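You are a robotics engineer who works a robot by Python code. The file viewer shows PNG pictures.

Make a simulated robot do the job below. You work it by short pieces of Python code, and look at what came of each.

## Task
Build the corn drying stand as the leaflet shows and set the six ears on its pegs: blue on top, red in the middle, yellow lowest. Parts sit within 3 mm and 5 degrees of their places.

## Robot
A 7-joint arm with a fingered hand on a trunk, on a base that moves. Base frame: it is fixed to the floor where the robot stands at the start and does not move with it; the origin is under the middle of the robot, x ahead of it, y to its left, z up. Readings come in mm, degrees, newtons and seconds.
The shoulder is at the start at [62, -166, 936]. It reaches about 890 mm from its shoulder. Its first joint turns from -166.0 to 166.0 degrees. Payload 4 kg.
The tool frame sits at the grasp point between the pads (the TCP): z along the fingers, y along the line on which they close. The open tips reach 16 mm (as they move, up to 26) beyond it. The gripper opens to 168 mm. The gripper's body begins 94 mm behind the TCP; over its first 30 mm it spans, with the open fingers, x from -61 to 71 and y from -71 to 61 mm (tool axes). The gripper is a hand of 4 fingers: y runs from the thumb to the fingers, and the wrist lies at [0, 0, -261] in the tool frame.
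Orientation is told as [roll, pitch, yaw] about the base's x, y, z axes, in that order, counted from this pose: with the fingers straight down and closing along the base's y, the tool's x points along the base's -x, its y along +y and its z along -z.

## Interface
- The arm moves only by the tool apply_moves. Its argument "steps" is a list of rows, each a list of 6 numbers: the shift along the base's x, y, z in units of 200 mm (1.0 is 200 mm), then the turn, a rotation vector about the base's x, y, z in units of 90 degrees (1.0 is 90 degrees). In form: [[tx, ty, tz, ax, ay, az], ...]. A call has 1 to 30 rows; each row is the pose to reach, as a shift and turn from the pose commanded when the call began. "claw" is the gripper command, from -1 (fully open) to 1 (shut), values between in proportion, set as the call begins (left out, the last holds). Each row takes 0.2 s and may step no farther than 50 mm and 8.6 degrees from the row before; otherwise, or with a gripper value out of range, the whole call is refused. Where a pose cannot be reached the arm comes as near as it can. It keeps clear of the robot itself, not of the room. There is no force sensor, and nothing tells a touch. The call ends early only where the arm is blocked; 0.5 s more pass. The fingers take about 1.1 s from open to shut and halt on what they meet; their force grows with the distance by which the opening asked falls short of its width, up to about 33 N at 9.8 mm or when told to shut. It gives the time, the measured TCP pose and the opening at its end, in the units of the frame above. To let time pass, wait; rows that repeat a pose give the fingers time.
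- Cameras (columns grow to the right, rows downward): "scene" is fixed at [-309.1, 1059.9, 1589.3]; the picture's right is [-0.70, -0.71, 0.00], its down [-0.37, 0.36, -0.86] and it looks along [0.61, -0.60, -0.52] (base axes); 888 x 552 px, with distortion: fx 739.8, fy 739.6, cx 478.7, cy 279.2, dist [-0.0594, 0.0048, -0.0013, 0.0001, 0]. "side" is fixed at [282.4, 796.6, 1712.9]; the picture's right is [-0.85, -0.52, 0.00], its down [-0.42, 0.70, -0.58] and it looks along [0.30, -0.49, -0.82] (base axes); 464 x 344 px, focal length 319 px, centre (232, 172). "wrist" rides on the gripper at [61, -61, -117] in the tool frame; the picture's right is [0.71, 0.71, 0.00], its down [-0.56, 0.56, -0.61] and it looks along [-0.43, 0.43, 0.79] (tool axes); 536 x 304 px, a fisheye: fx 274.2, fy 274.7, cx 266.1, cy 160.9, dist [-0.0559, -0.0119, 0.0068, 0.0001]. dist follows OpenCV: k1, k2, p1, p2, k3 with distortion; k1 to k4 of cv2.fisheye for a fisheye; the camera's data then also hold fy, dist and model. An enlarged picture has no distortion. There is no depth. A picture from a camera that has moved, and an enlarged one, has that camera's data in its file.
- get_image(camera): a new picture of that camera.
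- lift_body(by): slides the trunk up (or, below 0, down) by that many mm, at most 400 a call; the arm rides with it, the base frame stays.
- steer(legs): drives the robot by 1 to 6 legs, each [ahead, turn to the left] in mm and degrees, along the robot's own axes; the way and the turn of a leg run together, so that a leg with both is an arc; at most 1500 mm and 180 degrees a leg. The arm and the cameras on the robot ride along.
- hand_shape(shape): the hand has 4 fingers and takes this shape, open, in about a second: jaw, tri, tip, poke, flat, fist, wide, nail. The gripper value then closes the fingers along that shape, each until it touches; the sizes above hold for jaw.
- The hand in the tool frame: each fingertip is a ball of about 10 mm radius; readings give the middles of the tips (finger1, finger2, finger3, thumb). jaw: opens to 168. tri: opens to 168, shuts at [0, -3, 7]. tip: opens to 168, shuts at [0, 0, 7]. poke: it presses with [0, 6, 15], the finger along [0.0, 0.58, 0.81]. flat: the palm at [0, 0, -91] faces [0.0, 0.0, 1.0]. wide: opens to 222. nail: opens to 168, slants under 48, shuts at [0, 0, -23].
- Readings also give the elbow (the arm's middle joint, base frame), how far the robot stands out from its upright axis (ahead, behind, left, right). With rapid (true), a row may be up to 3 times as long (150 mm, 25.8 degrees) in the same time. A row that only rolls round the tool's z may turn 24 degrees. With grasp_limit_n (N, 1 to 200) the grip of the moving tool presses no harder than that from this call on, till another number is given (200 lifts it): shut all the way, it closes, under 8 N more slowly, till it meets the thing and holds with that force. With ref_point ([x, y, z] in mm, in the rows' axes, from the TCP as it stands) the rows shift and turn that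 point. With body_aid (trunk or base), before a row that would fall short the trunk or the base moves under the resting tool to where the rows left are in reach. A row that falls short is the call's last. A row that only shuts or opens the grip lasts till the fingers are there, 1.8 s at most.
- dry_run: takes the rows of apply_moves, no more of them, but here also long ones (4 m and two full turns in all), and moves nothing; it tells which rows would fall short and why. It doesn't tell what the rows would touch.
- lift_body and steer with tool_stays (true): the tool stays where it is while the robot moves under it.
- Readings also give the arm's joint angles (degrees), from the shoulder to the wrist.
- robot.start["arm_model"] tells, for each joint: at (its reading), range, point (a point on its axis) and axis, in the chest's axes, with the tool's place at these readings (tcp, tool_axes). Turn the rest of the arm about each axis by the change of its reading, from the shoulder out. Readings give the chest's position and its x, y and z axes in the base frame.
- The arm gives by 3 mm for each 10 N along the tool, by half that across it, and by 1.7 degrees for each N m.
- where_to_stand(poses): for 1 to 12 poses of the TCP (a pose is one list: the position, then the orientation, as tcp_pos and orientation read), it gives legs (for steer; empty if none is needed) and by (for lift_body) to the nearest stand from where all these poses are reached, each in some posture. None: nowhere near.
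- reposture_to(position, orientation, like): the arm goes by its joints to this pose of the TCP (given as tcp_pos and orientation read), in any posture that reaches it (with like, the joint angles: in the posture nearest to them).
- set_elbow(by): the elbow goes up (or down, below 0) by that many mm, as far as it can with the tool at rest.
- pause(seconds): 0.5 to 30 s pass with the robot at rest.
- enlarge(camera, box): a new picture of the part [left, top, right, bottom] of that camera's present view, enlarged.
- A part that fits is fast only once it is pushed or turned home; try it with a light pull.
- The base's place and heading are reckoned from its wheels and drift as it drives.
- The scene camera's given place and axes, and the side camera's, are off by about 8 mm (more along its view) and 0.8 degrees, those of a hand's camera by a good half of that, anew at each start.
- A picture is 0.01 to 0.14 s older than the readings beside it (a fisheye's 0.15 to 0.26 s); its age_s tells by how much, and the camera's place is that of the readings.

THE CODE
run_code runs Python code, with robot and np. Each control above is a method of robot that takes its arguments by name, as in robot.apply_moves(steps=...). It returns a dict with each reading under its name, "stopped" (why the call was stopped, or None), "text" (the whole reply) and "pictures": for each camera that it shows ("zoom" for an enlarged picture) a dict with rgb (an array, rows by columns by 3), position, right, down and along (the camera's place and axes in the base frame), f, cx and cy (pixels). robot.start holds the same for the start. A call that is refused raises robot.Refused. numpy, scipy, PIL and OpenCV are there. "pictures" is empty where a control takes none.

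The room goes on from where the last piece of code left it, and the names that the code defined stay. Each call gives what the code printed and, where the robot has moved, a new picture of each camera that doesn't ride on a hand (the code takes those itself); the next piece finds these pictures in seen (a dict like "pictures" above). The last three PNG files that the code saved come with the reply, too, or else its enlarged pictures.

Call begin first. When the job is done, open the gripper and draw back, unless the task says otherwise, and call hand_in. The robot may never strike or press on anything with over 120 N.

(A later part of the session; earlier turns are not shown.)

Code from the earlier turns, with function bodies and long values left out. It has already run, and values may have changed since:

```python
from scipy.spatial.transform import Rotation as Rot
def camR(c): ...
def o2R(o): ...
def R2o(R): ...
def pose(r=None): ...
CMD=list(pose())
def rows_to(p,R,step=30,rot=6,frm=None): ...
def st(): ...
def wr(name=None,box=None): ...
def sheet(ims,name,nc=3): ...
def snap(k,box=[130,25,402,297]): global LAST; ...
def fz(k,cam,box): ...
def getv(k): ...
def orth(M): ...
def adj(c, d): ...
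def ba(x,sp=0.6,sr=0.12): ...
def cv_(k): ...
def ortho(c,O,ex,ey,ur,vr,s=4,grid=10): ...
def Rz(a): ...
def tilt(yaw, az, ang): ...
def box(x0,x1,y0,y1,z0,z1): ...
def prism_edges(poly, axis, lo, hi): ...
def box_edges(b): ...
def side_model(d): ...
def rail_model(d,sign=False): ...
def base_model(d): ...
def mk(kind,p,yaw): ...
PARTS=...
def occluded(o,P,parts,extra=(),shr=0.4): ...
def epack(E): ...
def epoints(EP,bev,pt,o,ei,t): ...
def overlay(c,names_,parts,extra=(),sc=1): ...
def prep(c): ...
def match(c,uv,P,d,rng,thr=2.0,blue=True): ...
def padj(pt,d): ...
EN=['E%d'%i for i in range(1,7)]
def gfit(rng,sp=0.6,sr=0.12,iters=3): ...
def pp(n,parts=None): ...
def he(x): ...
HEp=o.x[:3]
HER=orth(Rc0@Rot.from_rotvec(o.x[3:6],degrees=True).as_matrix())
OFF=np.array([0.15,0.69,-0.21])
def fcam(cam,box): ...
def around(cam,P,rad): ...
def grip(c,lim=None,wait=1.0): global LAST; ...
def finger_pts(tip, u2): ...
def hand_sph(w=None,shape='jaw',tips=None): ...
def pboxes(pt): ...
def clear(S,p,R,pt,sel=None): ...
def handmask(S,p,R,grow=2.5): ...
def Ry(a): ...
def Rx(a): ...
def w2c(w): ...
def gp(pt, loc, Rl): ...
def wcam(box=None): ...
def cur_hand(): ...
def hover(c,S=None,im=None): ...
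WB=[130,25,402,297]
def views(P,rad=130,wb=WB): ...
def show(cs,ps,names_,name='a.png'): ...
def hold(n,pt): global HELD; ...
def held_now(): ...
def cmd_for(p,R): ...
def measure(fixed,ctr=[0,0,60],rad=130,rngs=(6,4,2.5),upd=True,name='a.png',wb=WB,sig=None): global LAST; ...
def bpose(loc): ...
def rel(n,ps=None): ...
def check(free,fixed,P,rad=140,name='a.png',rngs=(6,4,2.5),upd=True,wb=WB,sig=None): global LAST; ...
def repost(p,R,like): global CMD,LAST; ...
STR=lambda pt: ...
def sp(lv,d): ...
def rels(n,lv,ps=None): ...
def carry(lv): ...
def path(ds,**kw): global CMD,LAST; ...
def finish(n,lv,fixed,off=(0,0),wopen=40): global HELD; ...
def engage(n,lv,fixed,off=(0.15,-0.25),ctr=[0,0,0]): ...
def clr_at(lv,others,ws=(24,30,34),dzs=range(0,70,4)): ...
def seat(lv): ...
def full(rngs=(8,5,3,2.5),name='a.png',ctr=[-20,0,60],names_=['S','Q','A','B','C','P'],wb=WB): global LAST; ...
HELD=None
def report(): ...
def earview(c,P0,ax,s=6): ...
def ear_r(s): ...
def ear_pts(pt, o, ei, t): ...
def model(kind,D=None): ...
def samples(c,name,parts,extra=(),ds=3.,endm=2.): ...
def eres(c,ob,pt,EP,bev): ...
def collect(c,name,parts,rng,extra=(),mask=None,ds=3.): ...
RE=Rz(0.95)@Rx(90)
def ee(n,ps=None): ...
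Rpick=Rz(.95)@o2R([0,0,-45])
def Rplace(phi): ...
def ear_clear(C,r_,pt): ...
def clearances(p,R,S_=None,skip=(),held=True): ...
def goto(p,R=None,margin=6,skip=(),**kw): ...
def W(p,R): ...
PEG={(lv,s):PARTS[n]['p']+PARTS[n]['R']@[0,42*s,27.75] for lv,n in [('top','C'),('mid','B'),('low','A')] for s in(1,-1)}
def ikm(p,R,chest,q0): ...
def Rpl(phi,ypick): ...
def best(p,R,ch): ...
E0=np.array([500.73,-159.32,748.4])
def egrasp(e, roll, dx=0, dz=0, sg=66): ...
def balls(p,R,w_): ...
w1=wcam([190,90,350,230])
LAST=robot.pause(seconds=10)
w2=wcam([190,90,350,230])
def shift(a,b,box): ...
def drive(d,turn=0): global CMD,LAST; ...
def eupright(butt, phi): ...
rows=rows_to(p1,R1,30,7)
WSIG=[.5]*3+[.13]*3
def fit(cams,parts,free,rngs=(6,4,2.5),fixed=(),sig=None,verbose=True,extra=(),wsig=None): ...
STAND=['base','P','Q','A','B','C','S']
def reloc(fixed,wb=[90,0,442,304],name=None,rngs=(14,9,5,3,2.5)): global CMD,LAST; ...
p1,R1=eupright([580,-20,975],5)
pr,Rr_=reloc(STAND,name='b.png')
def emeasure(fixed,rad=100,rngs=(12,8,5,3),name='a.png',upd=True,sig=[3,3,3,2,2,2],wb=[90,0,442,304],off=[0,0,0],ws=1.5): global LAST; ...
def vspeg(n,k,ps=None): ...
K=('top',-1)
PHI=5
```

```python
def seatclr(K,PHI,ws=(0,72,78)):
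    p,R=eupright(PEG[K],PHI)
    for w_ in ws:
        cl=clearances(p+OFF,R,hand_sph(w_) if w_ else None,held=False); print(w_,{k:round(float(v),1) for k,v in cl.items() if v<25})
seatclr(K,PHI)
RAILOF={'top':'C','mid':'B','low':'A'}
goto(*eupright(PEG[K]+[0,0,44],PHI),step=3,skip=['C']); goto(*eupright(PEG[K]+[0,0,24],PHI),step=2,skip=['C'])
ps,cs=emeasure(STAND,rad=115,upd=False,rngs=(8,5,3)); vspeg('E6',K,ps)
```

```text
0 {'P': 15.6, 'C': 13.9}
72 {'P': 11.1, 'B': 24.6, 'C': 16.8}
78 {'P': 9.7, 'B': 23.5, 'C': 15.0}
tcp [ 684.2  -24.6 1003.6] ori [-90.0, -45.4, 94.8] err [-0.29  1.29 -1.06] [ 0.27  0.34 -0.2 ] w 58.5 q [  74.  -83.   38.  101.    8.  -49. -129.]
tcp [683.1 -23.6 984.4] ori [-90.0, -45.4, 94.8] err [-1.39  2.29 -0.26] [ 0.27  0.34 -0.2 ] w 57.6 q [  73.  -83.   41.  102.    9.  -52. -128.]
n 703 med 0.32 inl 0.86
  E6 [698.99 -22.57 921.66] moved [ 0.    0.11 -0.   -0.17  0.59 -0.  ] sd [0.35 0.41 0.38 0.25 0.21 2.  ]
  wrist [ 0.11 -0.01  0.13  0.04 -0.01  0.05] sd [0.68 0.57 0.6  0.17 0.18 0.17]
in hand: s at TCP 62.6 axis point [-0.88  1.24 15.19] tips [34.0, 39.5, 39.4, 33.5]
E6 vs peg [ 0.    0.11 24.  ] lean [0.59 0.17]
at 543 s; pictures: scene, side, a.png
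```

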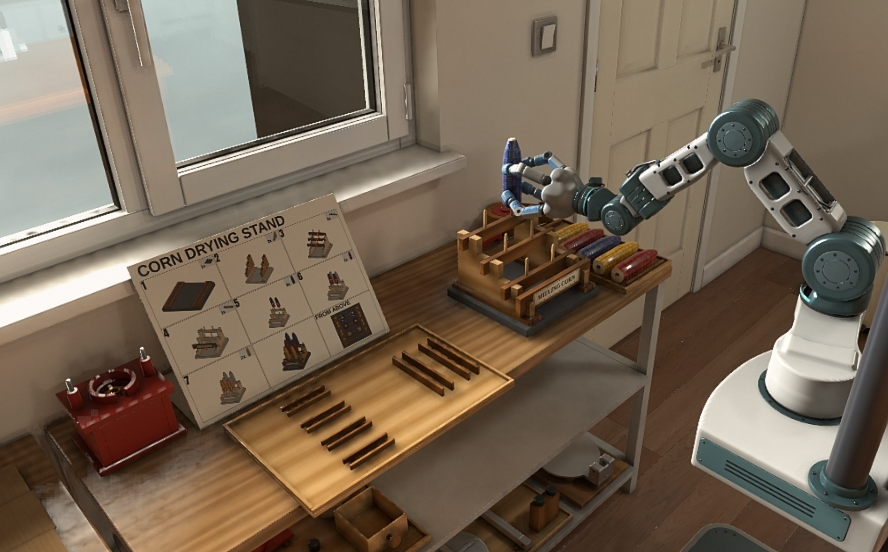

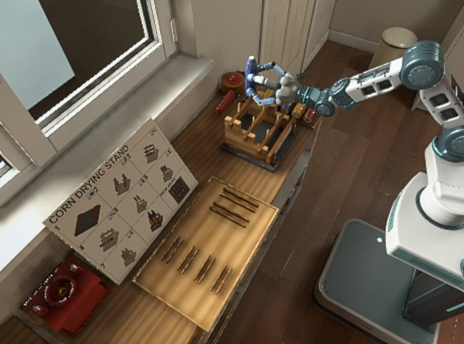

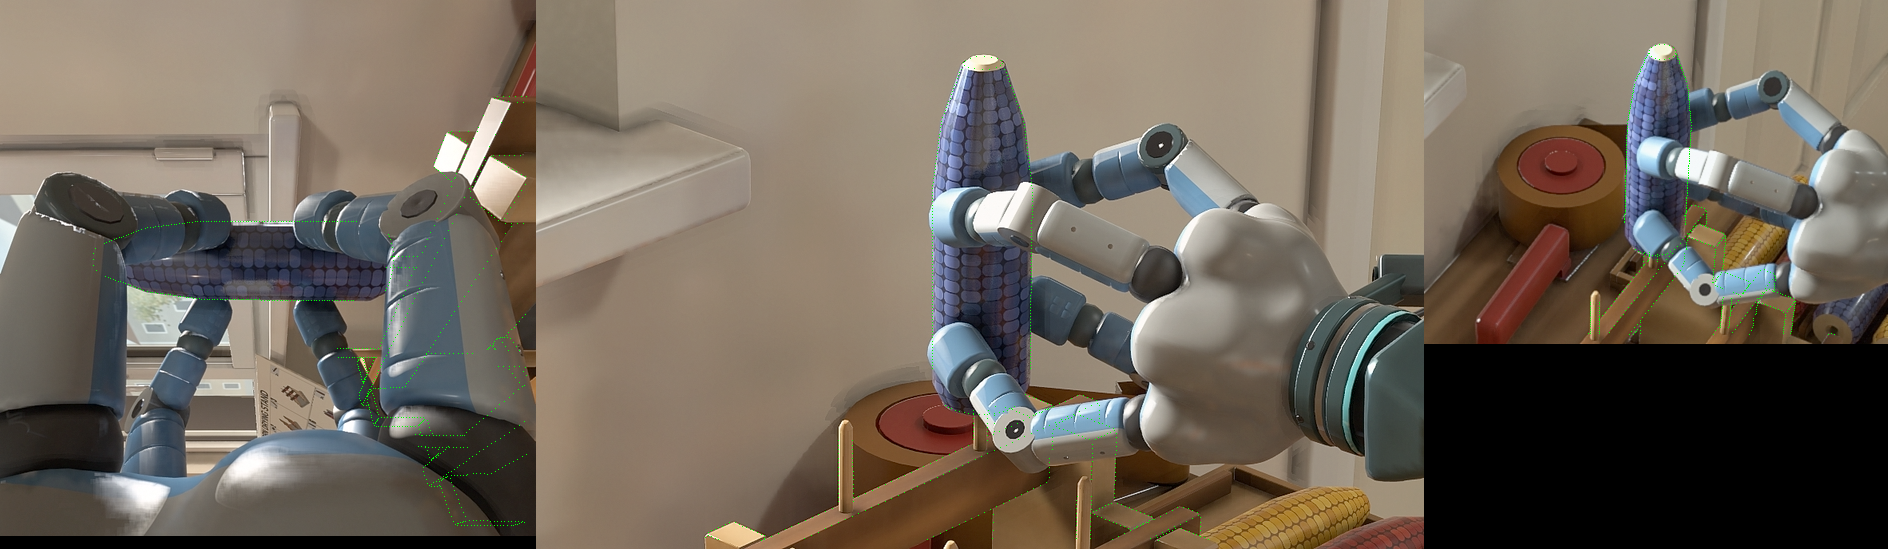

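```python
goto(*eupright(PEG[K]+[0,0,6],PHI),step=2,skip=['C'])
ps,cs=emeasure(STAND,rad=115,upd=False,rngs=(8,5,3),name=None); d,a=vspeg('E6',K,ps)
assert d[2]<7.5
goto(*eupright(PEG[K]+[0,0,-1.5],PHI),step=1.2,skip=['C'])
ps,cs=emeasure(STAND,rad=115,upd=False,rngs=(8,5,3)); vspeg('E6',K,ps)
```

```text
tcp [682.6 -24.3 966.3] ori [-90.0, -45.4, 94.8] err [-1.89  1.59 -0.36] [ 0.27  0.34 -0.2 ] w 58.6 q [  72.  -82.   42.  102.    9.  -54. -127.]
n 911 med 0.33 inl 0.86
  E6 [699.33 -22.52 903.63] moved [ 0.34  0.17 -0.04 -0.16  0.04 -0.  ] sd [0.36 0.43 0.38 0.25 0.2  2.  ]
  wrist [ 0.12  0.16  0.18  0.08 -0.07  0.16] sd [0.63 0.54 0.64 0.18 0.17 0.16]
in hand: s at TCP 62.8 axis point [-1.04  1.18 14.93] tips [34.0, 39.5, 39.2, 32.9]
E6 vs peg [0.34 0.17 5.96] lean [0.04 0.16]
tcp [681.7 -24.4 960.1] ori [-90.3, -45.2, 95.0] err [-2.79  1.49  0.94] [ 0.09  0.11 -0.21] w 58.4 q [  72.  -82.   43.  102.    9.  -55. -127.]
n 928 med 0.33 inl 0.87
  E6 [699.92 -22.65 898.14] moved [ 0.93  0.03  1.97 -0.14 -0.07 -0.  ] sd [0.34 0.4  0.35 0.24 0.2  2.  ]
  wrist [-1.56 -0.31  0.53  0.06 -0.12  0.07] sd [0.58 0.53 0.58 0.17 0.17 0.16]
in hand: s at TCP 60.8 axis point [-0.91  1.02 15.39] tips [34.0, 39.5, 38.7, 32.9]
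E6 vs peg [0.93 0.03 0.47] lean [-0.07  0.14]
at 548 s; pictures: scene, side, a.png
```

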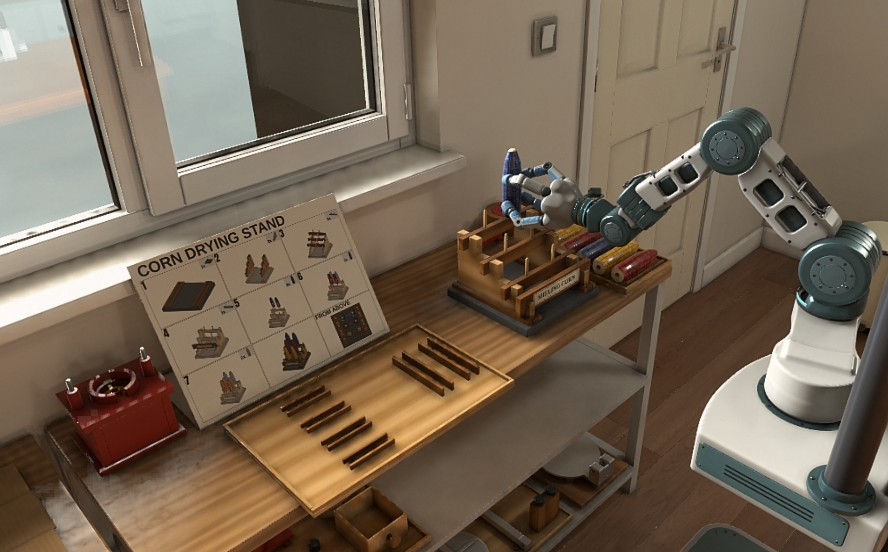

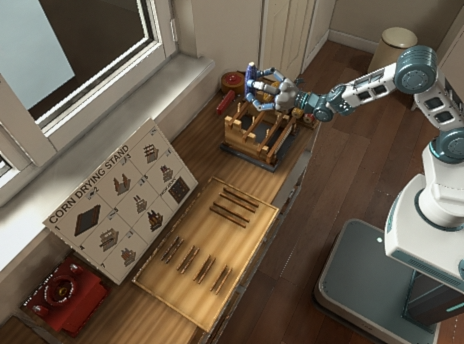

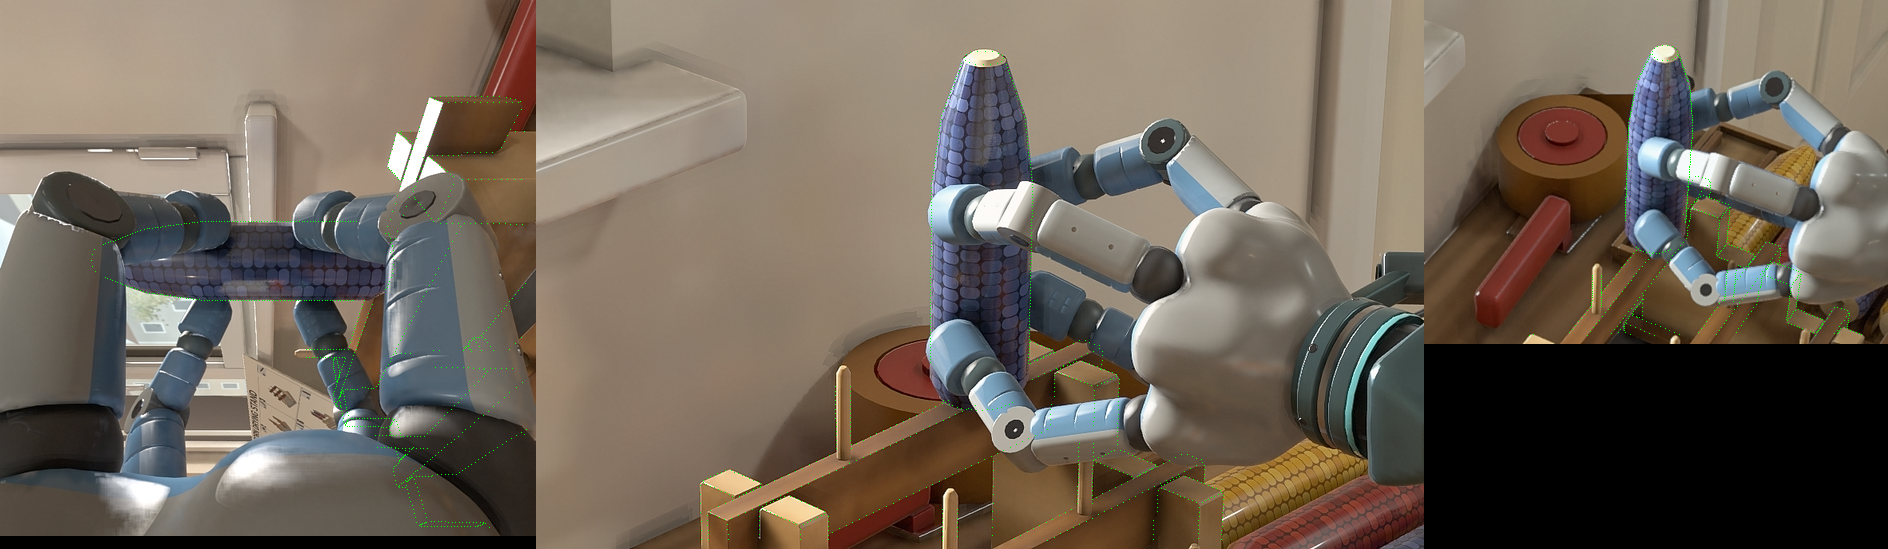

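```python
def erelease(n,K,ps,PHI):
    global HELD
    goto(CMD[0]+[0,0,1.5],step=1,skip=[RAILOF[K[0]]],quiet=True)
    PARTS[n]=ps[n]; HELD=None
    grip(w2c(78),lim=5,wait=1.2)
    assert min(np.hypot(*t[:2]) for t in LAST['fingertips'])>45
    f=np.array([np.cos(np.radians(PHI)),np.sin(np.radians(PHI)),0])
    goto(CMD[0]-f*35+[0,0,5],step=5,margin=1,quiet=True); goto(CMD[0]-f*70+[0,0,40],step=15)
    ps,cs=check([n],STAND,PARTS[n]['p']+[0,0,45],120,sig={n:[3,3,3,3,3,1]},rngs=(10,6,3),wb=[90,0,442,304]); vspeg(n,K)
erelease('E6',K,ps,PHI)
```

```text
claw 0.0714285714285714 w 78.2 [[48.1, -0.6, 5.1], [-0.4, 47.6, 5.6], [-47.7, 0.4, 5.9], [-0.1, -48.0, 6.8]]
tcp [ 577.5  -34.9 1005.2] ori [-89.9, -45.3, 94.8] err [-2.39  0.14 -0.46] [ 0.17  0.4  -0.13] w 78.2 q [  82.  -96.   25.  124.   17.  -57. -120.]
n 1590 med 0.33 inl 0.88
  E6 [699.05 -21.52 898.29] moved [-0.88  1.13  0.14  0.24  0.21 -0.  ] sd [0.33 0.37 0.26 0.22 0.19 1.  ]
  wrist [ 0.11 -0.12 -0.61  0.12 -0.02  0.14] sd [0.39 0.4  0.36 0.08 0.08 0.09]
E6 vs peg [0.06 1.16 0.62] lean [ 0.14 -0.1 ]
at 555 s; pictures: scene, side, a.png
```

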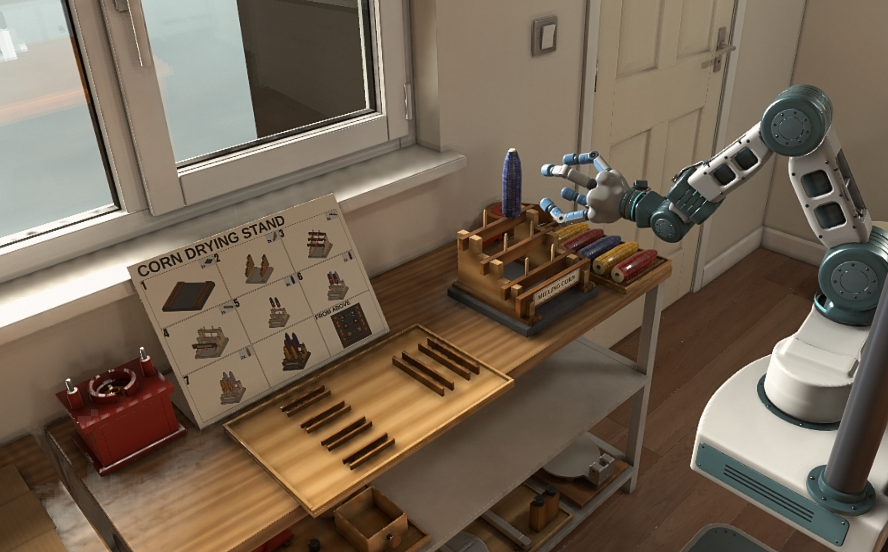

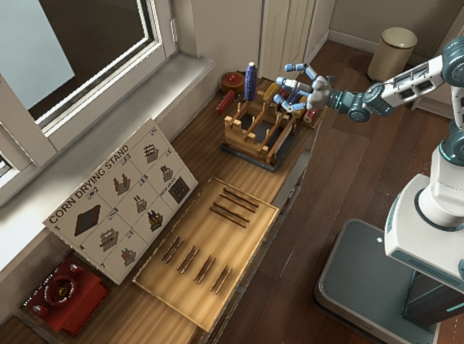

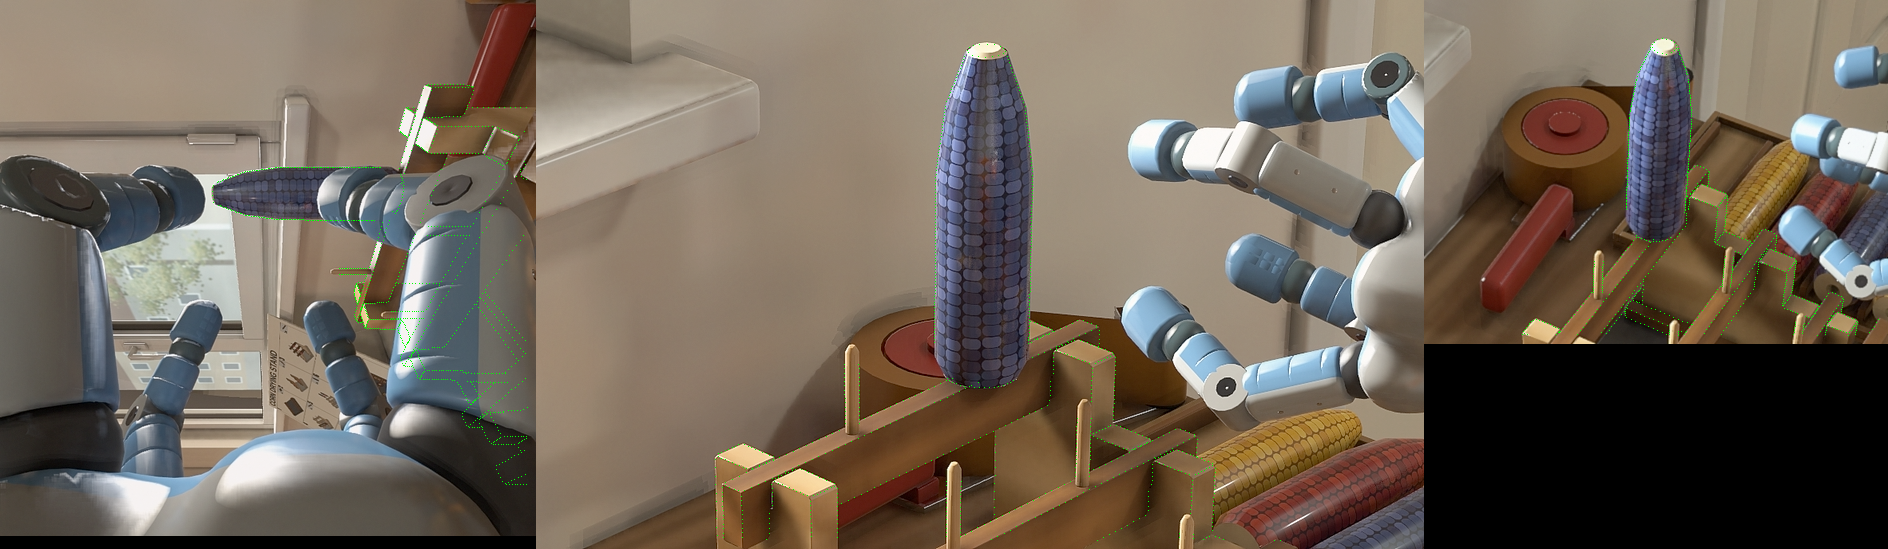

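```python
def to_tray(x0=165):
    global CMD
    goto([410,-235,980],Rpick,step=30,rot=7,margin=15)
    drive(x0-LAST['robot x, y, heading'][0])
    goto([650,-215,930],Rz(.95)@o2R([0,0,-45]),margin=15)
    p,R=reloc(['base','P','S','A','B','C'],name='b.png'); return p,R
pr,Rr_=to_tray()
```

```text
tcp [ 407.8 -233.7  981.8] ori [-0.1, 0.2, -44.4] err [-2.2  1.3  1.8] [ 0.07  0.21 -0.35] w 78.2 q [ 82. -65.  23.  72.   1.  85. -63.]
[171.6, 56.7, 0.5]
tcp [ 664.6 -226.8  979.6] ori [-0.2, 0.0, -44.0] err [0. 0. 0.] [-0.14  0.14  0.05] w 78.2 q [ 82. -65.  23.  72.   1.  84. -63.]
tcp [ 648.1 -214.2  931.5] ori [-0.2, 0.0, -44.0] err [-1.9  0.8  1.5] [-0.14  0.14  0.05] w 78.2 q [ 86. -71.  22.  83.   0.  74. -61.]
n 285 med 0.31 inl 0.89
  wrist [-3.5  -1.2  -1.07  0.19 -0.1   0.2 ] sd [1.3  1.1  0.9  0.21 0.22 0.21]
reloc shift [-1.91 -3.75 -0.17] turn [ 0.04  0.19 -0.21]
at 563 s; pictures: scene, side, b.png
```

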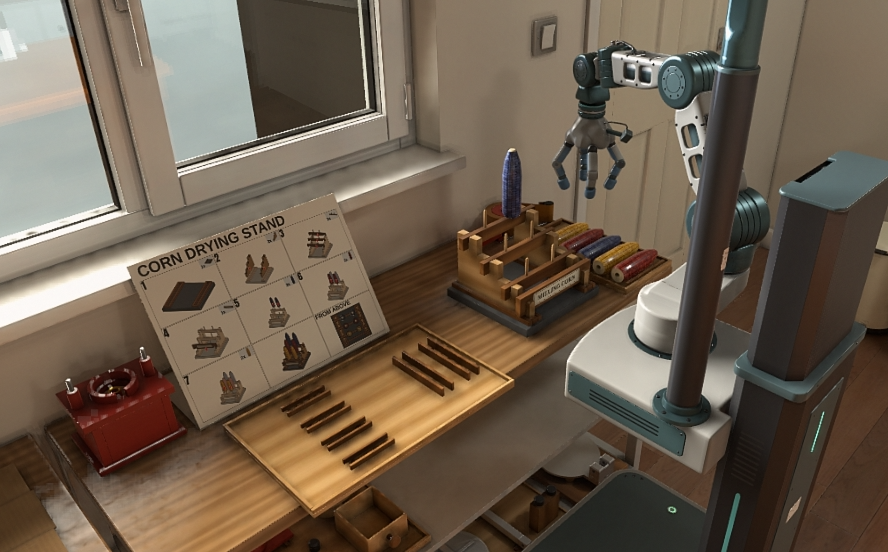

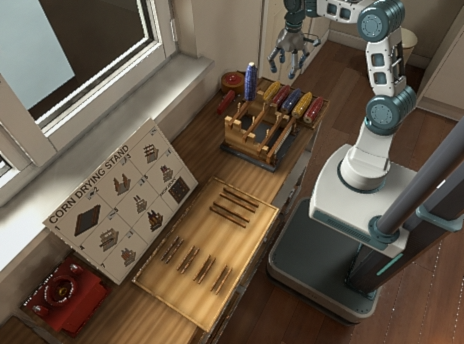

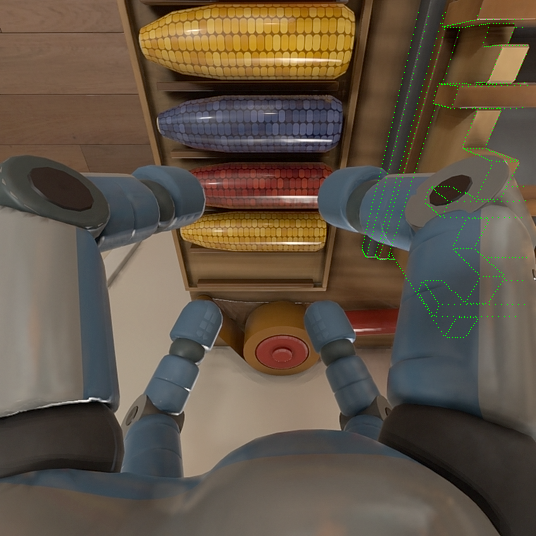

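```python
CMD[0]=pr.copy()
grip(w2c(60),wait=0.8)
pg,Rg=egrasp('E3',0,0,13,sg=64)
goto(pg+[0,0,75],Rg,step=20)
def refine(free,fixed,P,name='a.png',rad=100):
    global LAST,CMD
    LAST=robot.pause(seconds=0.5); cs=views(P,rad,[100,0,432,300])
    ps,cs=fit(cs,PARTS,free,fixed=fixed,rngs=(10,6,3,2.5),sig={e:[4,2,.15,.1,1,1.5] for e in free},wsig=[2,2,2,.12,.12,.2])
    c2=cs[0]; R=camR(c2)@HER.T; p=c2['position']-R@HEp-OFF
    print('hand shift',p-CMD[0],'turn',Rot.from_matrix(R@CMD[1].T).as_rotvec(degrees=True)); CMD[0]=p
    for e in free: PARTS[e]=ps[e]; ee(e)
    show(cs,ps,list(free)+list(fixed),name)
for i,e in enumerate(EN[:5]): PARTS[e]=dict(kind='ear',p=E0+Rz(.95)@[52*i-0.1*i,-0.3,21.0],R=RE.copy())
refine(['E1','E2','E3','E4','E5'],['base','P','S','A'],[600,-220,790])
```

```text
claw 0.2857142857142857 w 60.8 [[39.6, 0.3, 7.2], [0.0, 39.9, 6.2], [-39.4, 0.6, 7.0], [0.7, -38.9, 5.8]]
tcp [ 604.8 -218.6  863.1] ori [-0.1, 0.0, -44.0] err [-0.63  3.68 -1.01] [-0.07  0.07  0.05] w 60.8 q [ 94. -77.  22.  98.   0.  60. -62.]
n 2517 med 0.32 inl 0.91
  E1 [ 500.89 -159.55  769.43] moved [ 0.16  0.07  0.03 -0.04 -0.07 -0.12] sd [0.15 0.23 0.12 0.08 0.99 0.1 ]
  E2 [ 552.93 -158.7   769.43] moved [ 0.3   0.06  0.03 -0.04 -0.06 -0.12] sd [0.15 0.21 0.12 0.08 1.   0.09]
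  E3 [ 604.85 -158.    769.45] moved [ 0.33 -0.1   0.05 -0.07 -0.11 -0.21] sd [0.19 0.29 0.13 0.08 1.   0.13]
  E4 [ 656.88 -157.48  769.43] moved [ 0.47 -0.44  0.03 -0.05 -0.08 -0.18] sd [0.24 0.33 0.13 0.08 1.   0.16]
  E5 [ 705.26 -157.45  769.44] moved [-3.05 -1.27  0.04 -0.03 -0.04 -0.29] sd [0.42 0.44 0.14 0.09 1.   0.26]
  wrist [-1.04 -0.88 -0.23  0.04 -0.04  0.42] sd [0.55 0.42 0.24 0.1  0.1  0.09]
hand shift [-0.92 -1.1  -0.44] turn [ 0.23  0.05 -0.35]
E1 butt [ 500.89 -159.55  769.43] axis [  0.8 -57.3   0. ]
E2 butt [ 552.93 -158.7   769.43] axis [  0.8 -57.3   0. ]
E3 butt [ 604.85 -158.    769.45] axis [  0.7 -57.3   0.1]
E4 butt [ 656.88 -157.48  769.43] axis [  0.8 -57.3   0.1]
E5 butt [ 705.26 -157.45  769.44] axis [  0.7 -57.3   0. ]
at 567 s; pictures: scene, side, a.png
```

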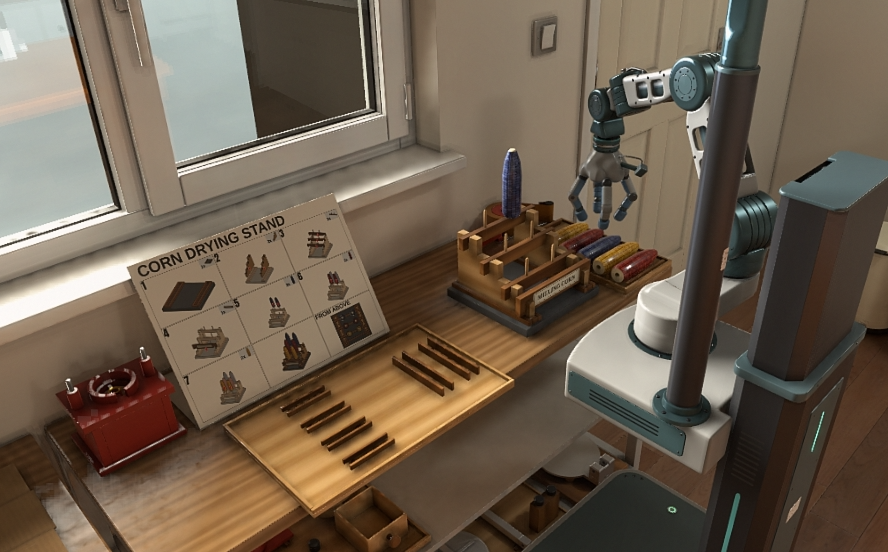

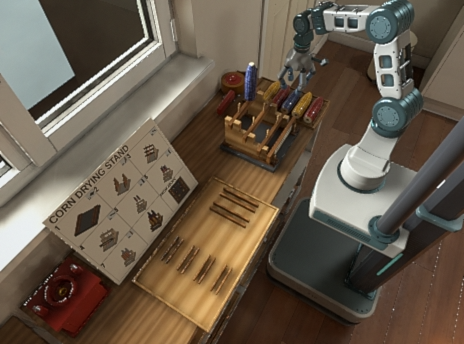

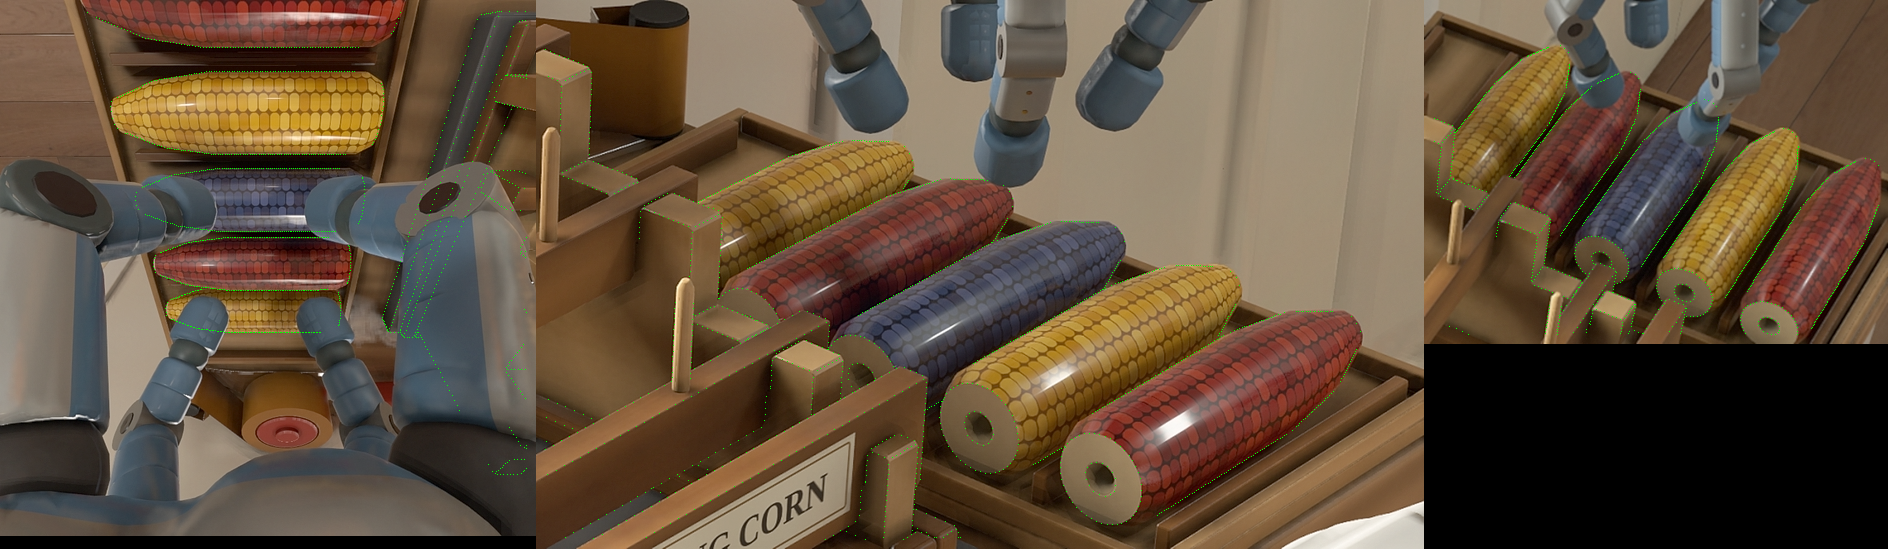

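```python
SK=EN[:5]+['etray']
goto(*egrasp('E3',0,0,30,sg=65),step=8,margin=3,skip=EN[:5])
goto(*egrasp('E3',0,0,16,sg=65),step=2,skip=SK)
grip(w2c(68),lim=5,wait=0.8); st()
grip(w2c(62),lim=5,wait=0.8)
goto(*egrasp('E3',0,0,11,sg=65),step=1,skip=SK); print(LAST['fingertips'])
goto(*egrasp('E3',0,0,7.5,sg=65),step=1,skip=SK); LAST=robot.pause(seconds=.5); st(); print(LAST['fingertips'])
ps,cs=check(['E2','E3','E4'],['E1','base','S'],[600,-220,790],90,sig={e:[4,2,.15,.1,1,1.5] for e in EN},rngs=(12,8,5,3))
```

```text
tcp [ 607.8 -219.8  807. ] ori [-0.1, 0.0, -44.0] err [2.26 3.89 0.76] [-0.07  0.07  0.26] w 60.8 q [ 96. -80.  29.  99.   0.  52. -62.]
tcp [ 607.6 -219.3  793.5] ori [-0.1, 0.0, -44.0] err [2.06 4.39 1.26] [-0.07  0.07  0.26] w 60.3 q [ 96. -80.  31. 100.   0.  50. -62.]
claw 0.19047619047619047 w 68.8 [[44.1, -0.3, 6.5], [0.3, 44.1, 6.5], [-44.1, 0.4, 6.2], [-0.1, -44.1, 7.2]]
tcp [ 607.2 -219.3  793.1] ori [-0.1, 0.0, -44.0] err [1.66 4.39 0.86] [-0.07  0.07  0.26] w 68.8 q [ 96. -80.  31. 100.   0.  50. -62.]
claw 0.26190476190476186 w 62.9 [[39.7, -0.4, 6.9], [-0.5, 40.7, 6.4], [-40.0, -0.9, 7.0], [0.4, -40.2, 6.2]]
tcp [ 608.3 -217.7  787.7] ori [0.0, 0.2, -44.0] err [2.76 5.99 0.46] [0.14 0.14 0.26] w 62.4 q [ 96. -80.  32. 100.   0.  49. -62.]
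[[39.7, -0.4, 6.9], [-0.5, 40.7, 6.4], [-40.0, -0.9, 7.0], [0.4, -40.2, 6.2]]
tcp [ 607.6 -218.4  787.2] ori [-0.1, 0.0, -44.0] err [2.06 5.29 3.46] [-0.07  0.07  0.26] w 60.7 q [ 96. -80.  32. 100.   0.  48. -62.]
tcp [ 607.6 -218.4  787.2] ori [-0.2, 0.0, -44.0] err [2.06 5.29 3.46] [-0.14  0.14  0.26] w 60.5 q [ 96. -80.  32. 100.   0.  48. -62.]
[[39.7, -0.4, 6.9], [0.0, 39.0, 5.9], [-39.9, -0.2, 6.8], [0.0, -39.6, 7.1]]
n 1006 med 0.65 inl 0.65
  E2 [ 547.05 -158.15  769.39] moved [-5.88  0.55 -0.04  0.    0.01  1.73] sd [0.19 0.3  0.14 0.09 0.99 0.12]
  E3 [ 603.09 -157.02  769.35] moved [-1.76  0.98 -0.1   0.03  0.04  0.18] sd [0.2  0.32 0.14 0.08 1.   0.17]
  E4 [ 659.32 -156.26  769.31] moved [ 2.44  1.22 -0.12  0.03  0.05  0.14] sd [0.27 0.39 0.14 0.09 1.   0.24]
  wrist [ 0.17  0.74 -1.11 -0.2   0.04  0.03] sd [0.42 0.29 0.37 0.1  0.11 0.11]
at 577 s; pictures: scene, side, a.png
```

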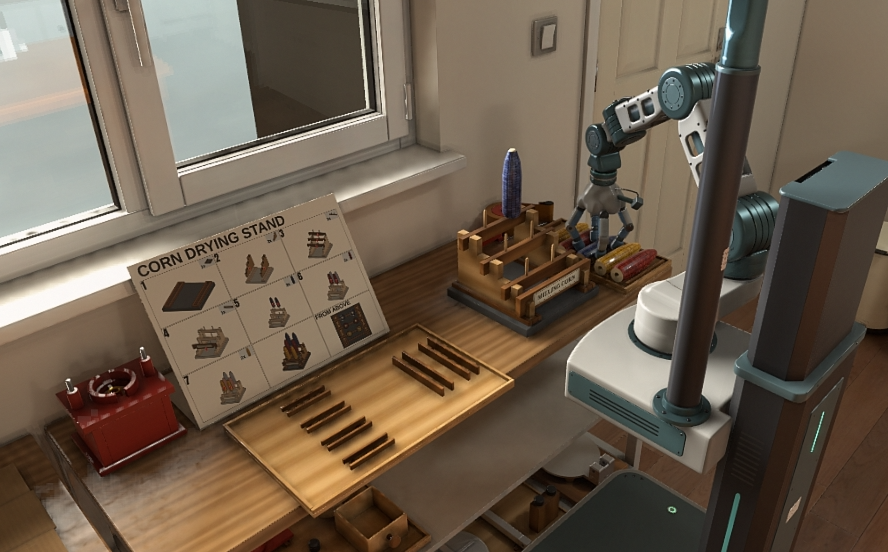

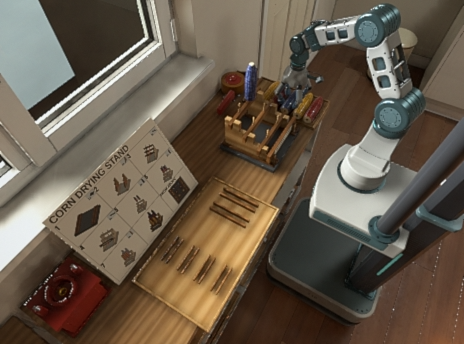

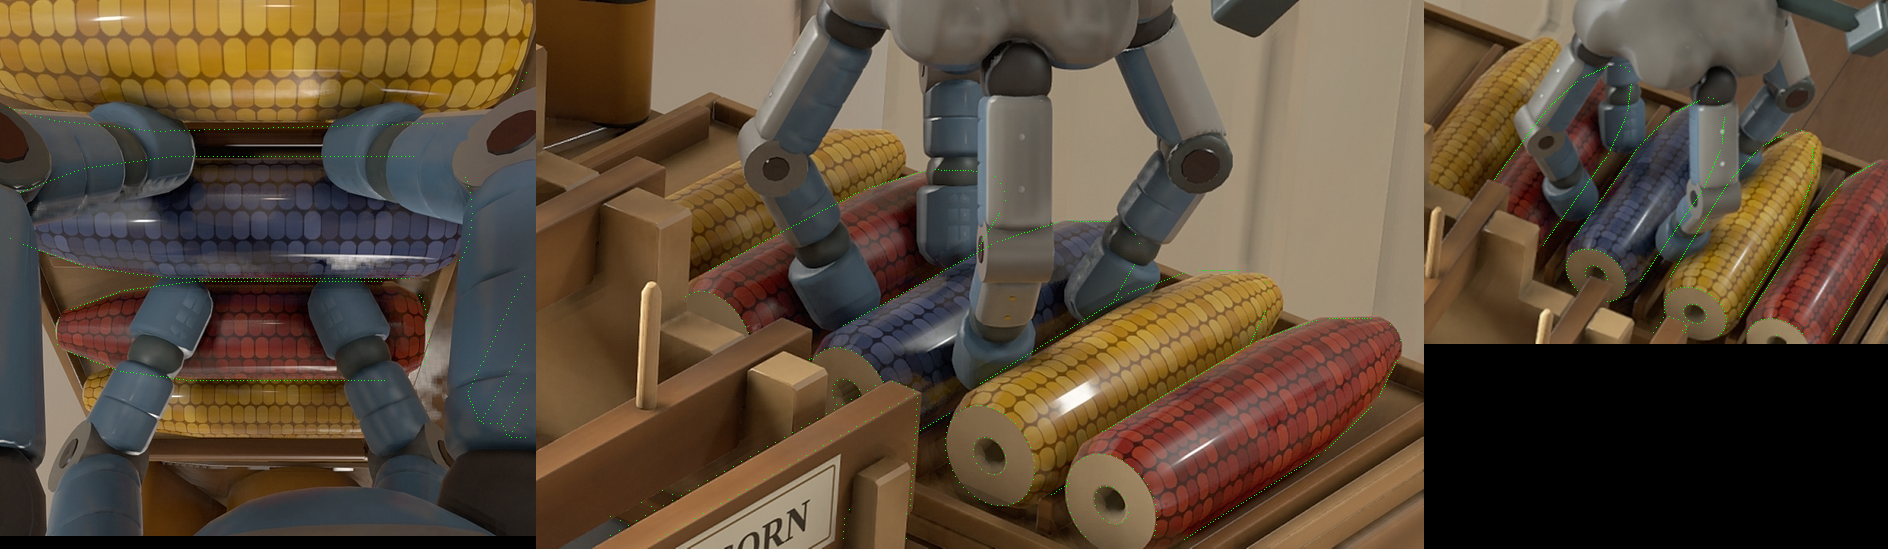

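```python
goto(CMD[0]+[0,0,1.8],step=1,skip=SK)
grip(1,lim=5,wait=1.0); grip(1,lim=10,wait=0.3); st()
hold('E3',PARTS['E3'])
goto(CMD[0]+[0,0,10],step=2,skip=SK); LAST=robot.pause(seconds=.5)
w1=wcam([190,90,350,230]); print(LAST['gripper_width'],LAST['fingertips'])
LAST=robot.pause(seconds=6); w2=wcam([190,90,350,230]); print(LAST['gripper_width'],LAST['fingertips'])
print(shift(w1,w2,(200,200,340,340)))
ps,cs=emeasure(['base','S','A'],rad=90,wb=WB,ws=.6)
```

```text
tcp [ 608.8 -218.3  787.2] ori [-0.1, 0.2, -44.0] err [3.26 5.39 1.66] [0.07 0.21 0.26] w 60.9 q [ 96. -79.  32. 100.   0.  49. -62.]
claw 1 w 52.5 [[35.2, 0.2, 5.7], [0.1, 34.9, 7.2], [-34.8, 0.4, 6.3], [-1.0, -34.7, 5.7]]
Traceback (most recent call last):
  File "code91", line 3, in <module>
    grip(1,lim=5,wait=1.0); grip(1,lim=10,wait=0.3); st()
                            ~~~~^^^^^^^^^^^^^^^^^^^
  File "code21", line 15, in grip
    if wait: LAST=robot.pause(seconds=wait)
                  ~~~~~~~~~~~^^^^^^^^^^^^^^
Refused: 0.3 is not a number from 0.5 to 30
at 580 s; pictures: scene, side
```

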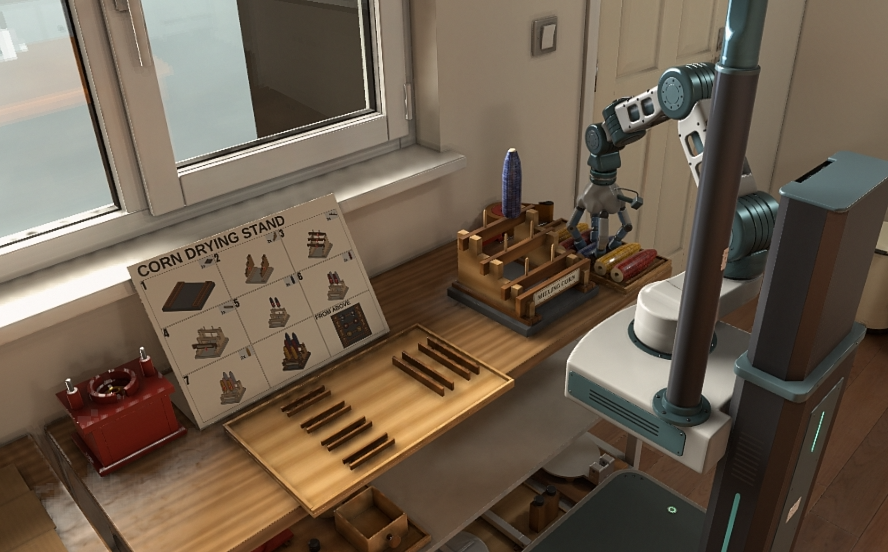

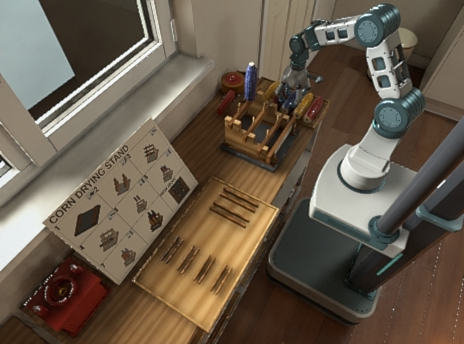

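```python
import inspect
print(SK, CMD, OFF)
LAST=robot.pause(seconds=.5)
print(LAST['text'])
```

```text
['E1', 'E2', 'E3', 'E4', 'E5', 'etray'] [array([ 605.54, -223.69,  785.54]), array([[-0.72,  0.7 ,  0.  ],
       [ 0.7 ,  0.72,  0.  ],
       [-0.  , -0.  , -1.  ]])] [ 0.15  0.69 -0.21]
t: 580.8
tcp_pos: [607.3, -219.6, 787.5]
orientation: [-0.1, 0.1, -43.9]
gripper_width: 52.5
shape: jaw
fingertips: [[35.2, 0.2, 5.7], [0.1, 34.9, 7.2], [-34.8, 0.4, 6.3], [-1.0, -34.7, 5.7]]
joint angles: [95.7, -79.4, 31.6, 99.9, 0.1, 48.6, -61.5]
elbow: [380.3, -156.0, 1208.7]
trunk travel left (down, up): [-491.0, 99.0]
robot x, y, heading: [171.3, 56.7, 0.5]
stands out: [498.0, 263.0, 267.0, 345.0]
chest position: [172.0, 55.1, 1006.3]
chest axes: [[0.9999, 0.0135, 0.0001], [-0.0135, 0.9999, 0.0], [-0.0001, 0.0, 1.0]]
at 581 s; pictures: scene, side
```

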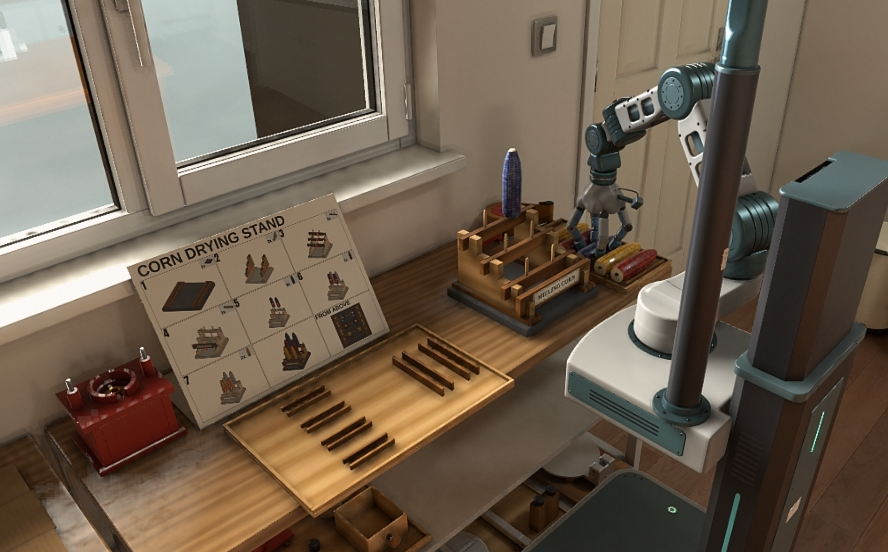

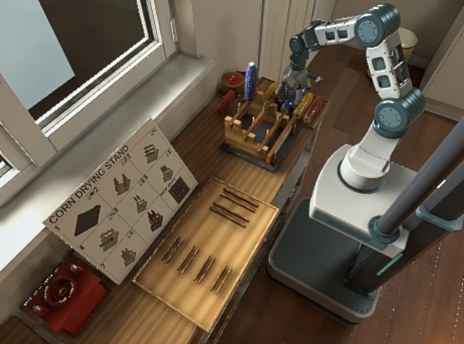

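```python
hold('E3',PARTS['E3'])
w0=wcam([190,90,350,230])
goto(CMD[0]+[0,0,8],step=3,skip=SK,margin=0)
LAST=robot.pause(seconds=.5)
w1=wcam([190,90,350,230])
LAST=robot.pause(seconds=3)
w2=wcam([190,90,350,230])
print(shift(w0,w1,(200,200,340,340)),shift(w1,w2,(200,200,340,340)))
print(LAST['gripper_width'],LAST['fingertips'])
from PIL import Image
Image.fromarray(np.hstack([w0['rgb'],w1['rgb'],w2['rgb']])).save('a.png')
```

```text
tcp [ 606.7 -217.5  794.6] ori [-0.1, 0.1, -43.9] err [1.16 6.19 1.06] [-0.    0.14  0.36] w 48.4 q [ 96. -79.  31. 100.   0.  50. -62.]
((-1.6874070455954637, -28.089144088135825), 0.257484429228453) ((-0.06412625179112297, -0.0127835478780014), 0.877409023474212)
48.3 [[29.1, 0.4, 4.9], [0.2, 28.8, 5.3], [-27.7, -0.2, 4.6], [0.5, -28.6, 4.8]]
at 585 s; pictures: scene, side, a.png
```

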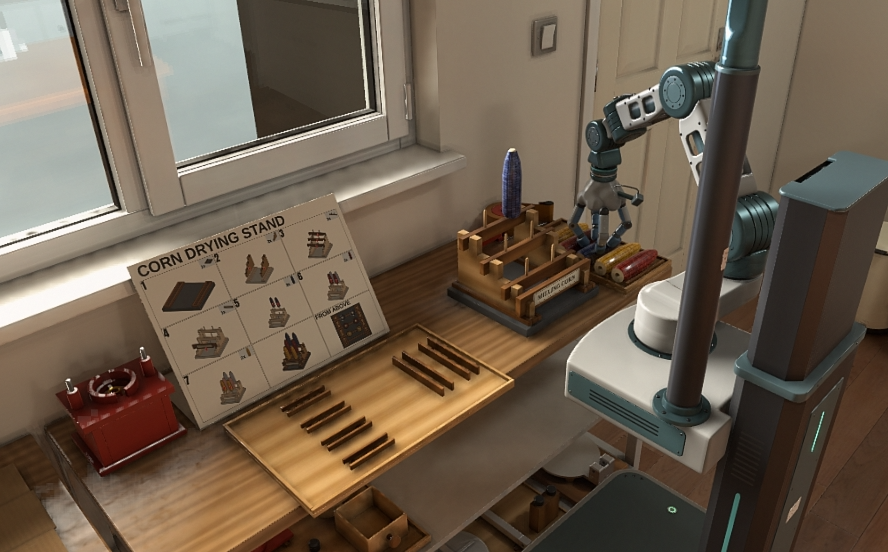

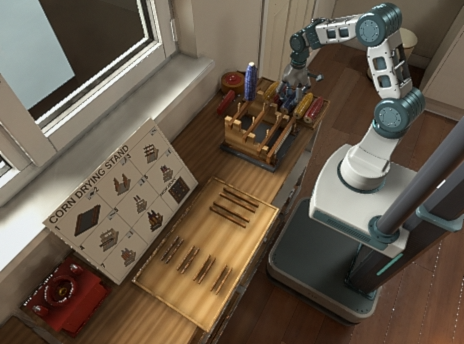

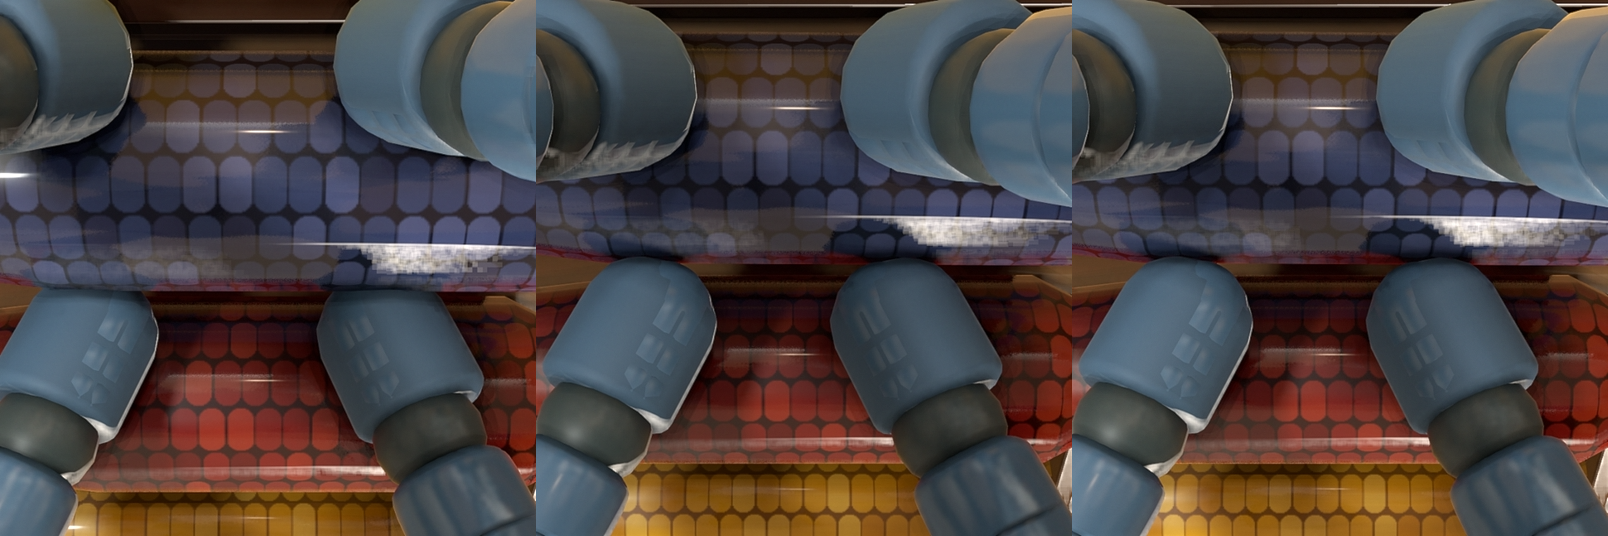

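```python
HELD=None
grip(w2c(58),lim=5,wait=1.0)
goto(CMD[0]+[0,0,30],step=8,skip=SK,margin=0)
grip(w2c(70),lim=5,wait=.5)
p,R=egrasp('E5',13,4,6,sg=65)
goto(p+[0,0,75],R,step=20,rot=5)
refine(['E2','E3','E4','E5'],['base','P','S','A'],[680,-220,790],rad=120)
```

```text
claw 0.30952380952380953 w 57.7 [[38.2, 0.1, 6.3], [-0.4, 39.0, 6.4], [-38.8, -0.6, 6.3], [0.1, -37.5, 7.4]]
tcp [ 608.6 -218.5  825.2] ori [-0.1, 0.1, -43.9] err [3.06 5.19 1.66] [-0.    0.14  0.36] w 57.7 q [ 95. -78.  27.  99.   0.  54. -62.]
claw 0.16666666666666663 w 69.7 [[43.6, 0.0, 7.3], [-0.1, 43.4, 5.7], [-44.9, -0.4, 6.6], [0.3, -44.2, 7.1]]
tcp [ 714.1 -217.9  858.1] ori [-9.2, 9.3, -45.0] err [2.78 5.17 1.08] [0.15 0.05 0.07] w 69.5 q [ 64. -51.  43.  67.  22.  83. -79.]
n 1965 med 0.29 inl 0.90
  E2 [ 548.01 -158.16  769.37] moved [ 0.96 -0.02 -0.02 -0.02 -0.05 -1.79] sd [0.21 0.3  0.14 0.08 0.99 0.15]
  E3 [ 605.14 -157.49  769.25] moved [ 2.05 -0.47 -0.09  0.01  0.01 -0.57] sd [0.19 0.23 0.12 0.08 1.   0.12]
  E4 [ 660.58 -156.38  769.33] moved [ 1.26 -0.12  0.02 -0.04 -0.07 -0.1 ] sd [0.25 0.29 0.12 0.08 1.   0.15]
  E5 [ 704.15 -156.22  769.45] moved [-1.11  1.23  0.01 -0.   -0.    0.12] sd [0.4  0.63 0.14 0.09 1.   0.25]
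  wrist [ 0.78 -0.18 -0.97  0.02 -0.01  0.15] sd [0.61 0.44 0.39 0.11 0.11 0.13]
hand shift [-0.63  0.76  0.77] turn [ 0.06  0.02 -0.14]
E2 butt [ 548.01 -158.16  769.37] axis [  0.8 -57.3   0.1]
E3 butt [ 605.14 -157.49  769.25] axis [  0.3 -57.3   0. ]
E4 butt [ 660.58 -156.38  769.33] axis [  0.8 -57.3   0.1]
E5 butt [ 704.15 -156.22  769.45] axis [  0.8 -57.3   0. ]
at 592 s; pictures: scene, side, a.png
```

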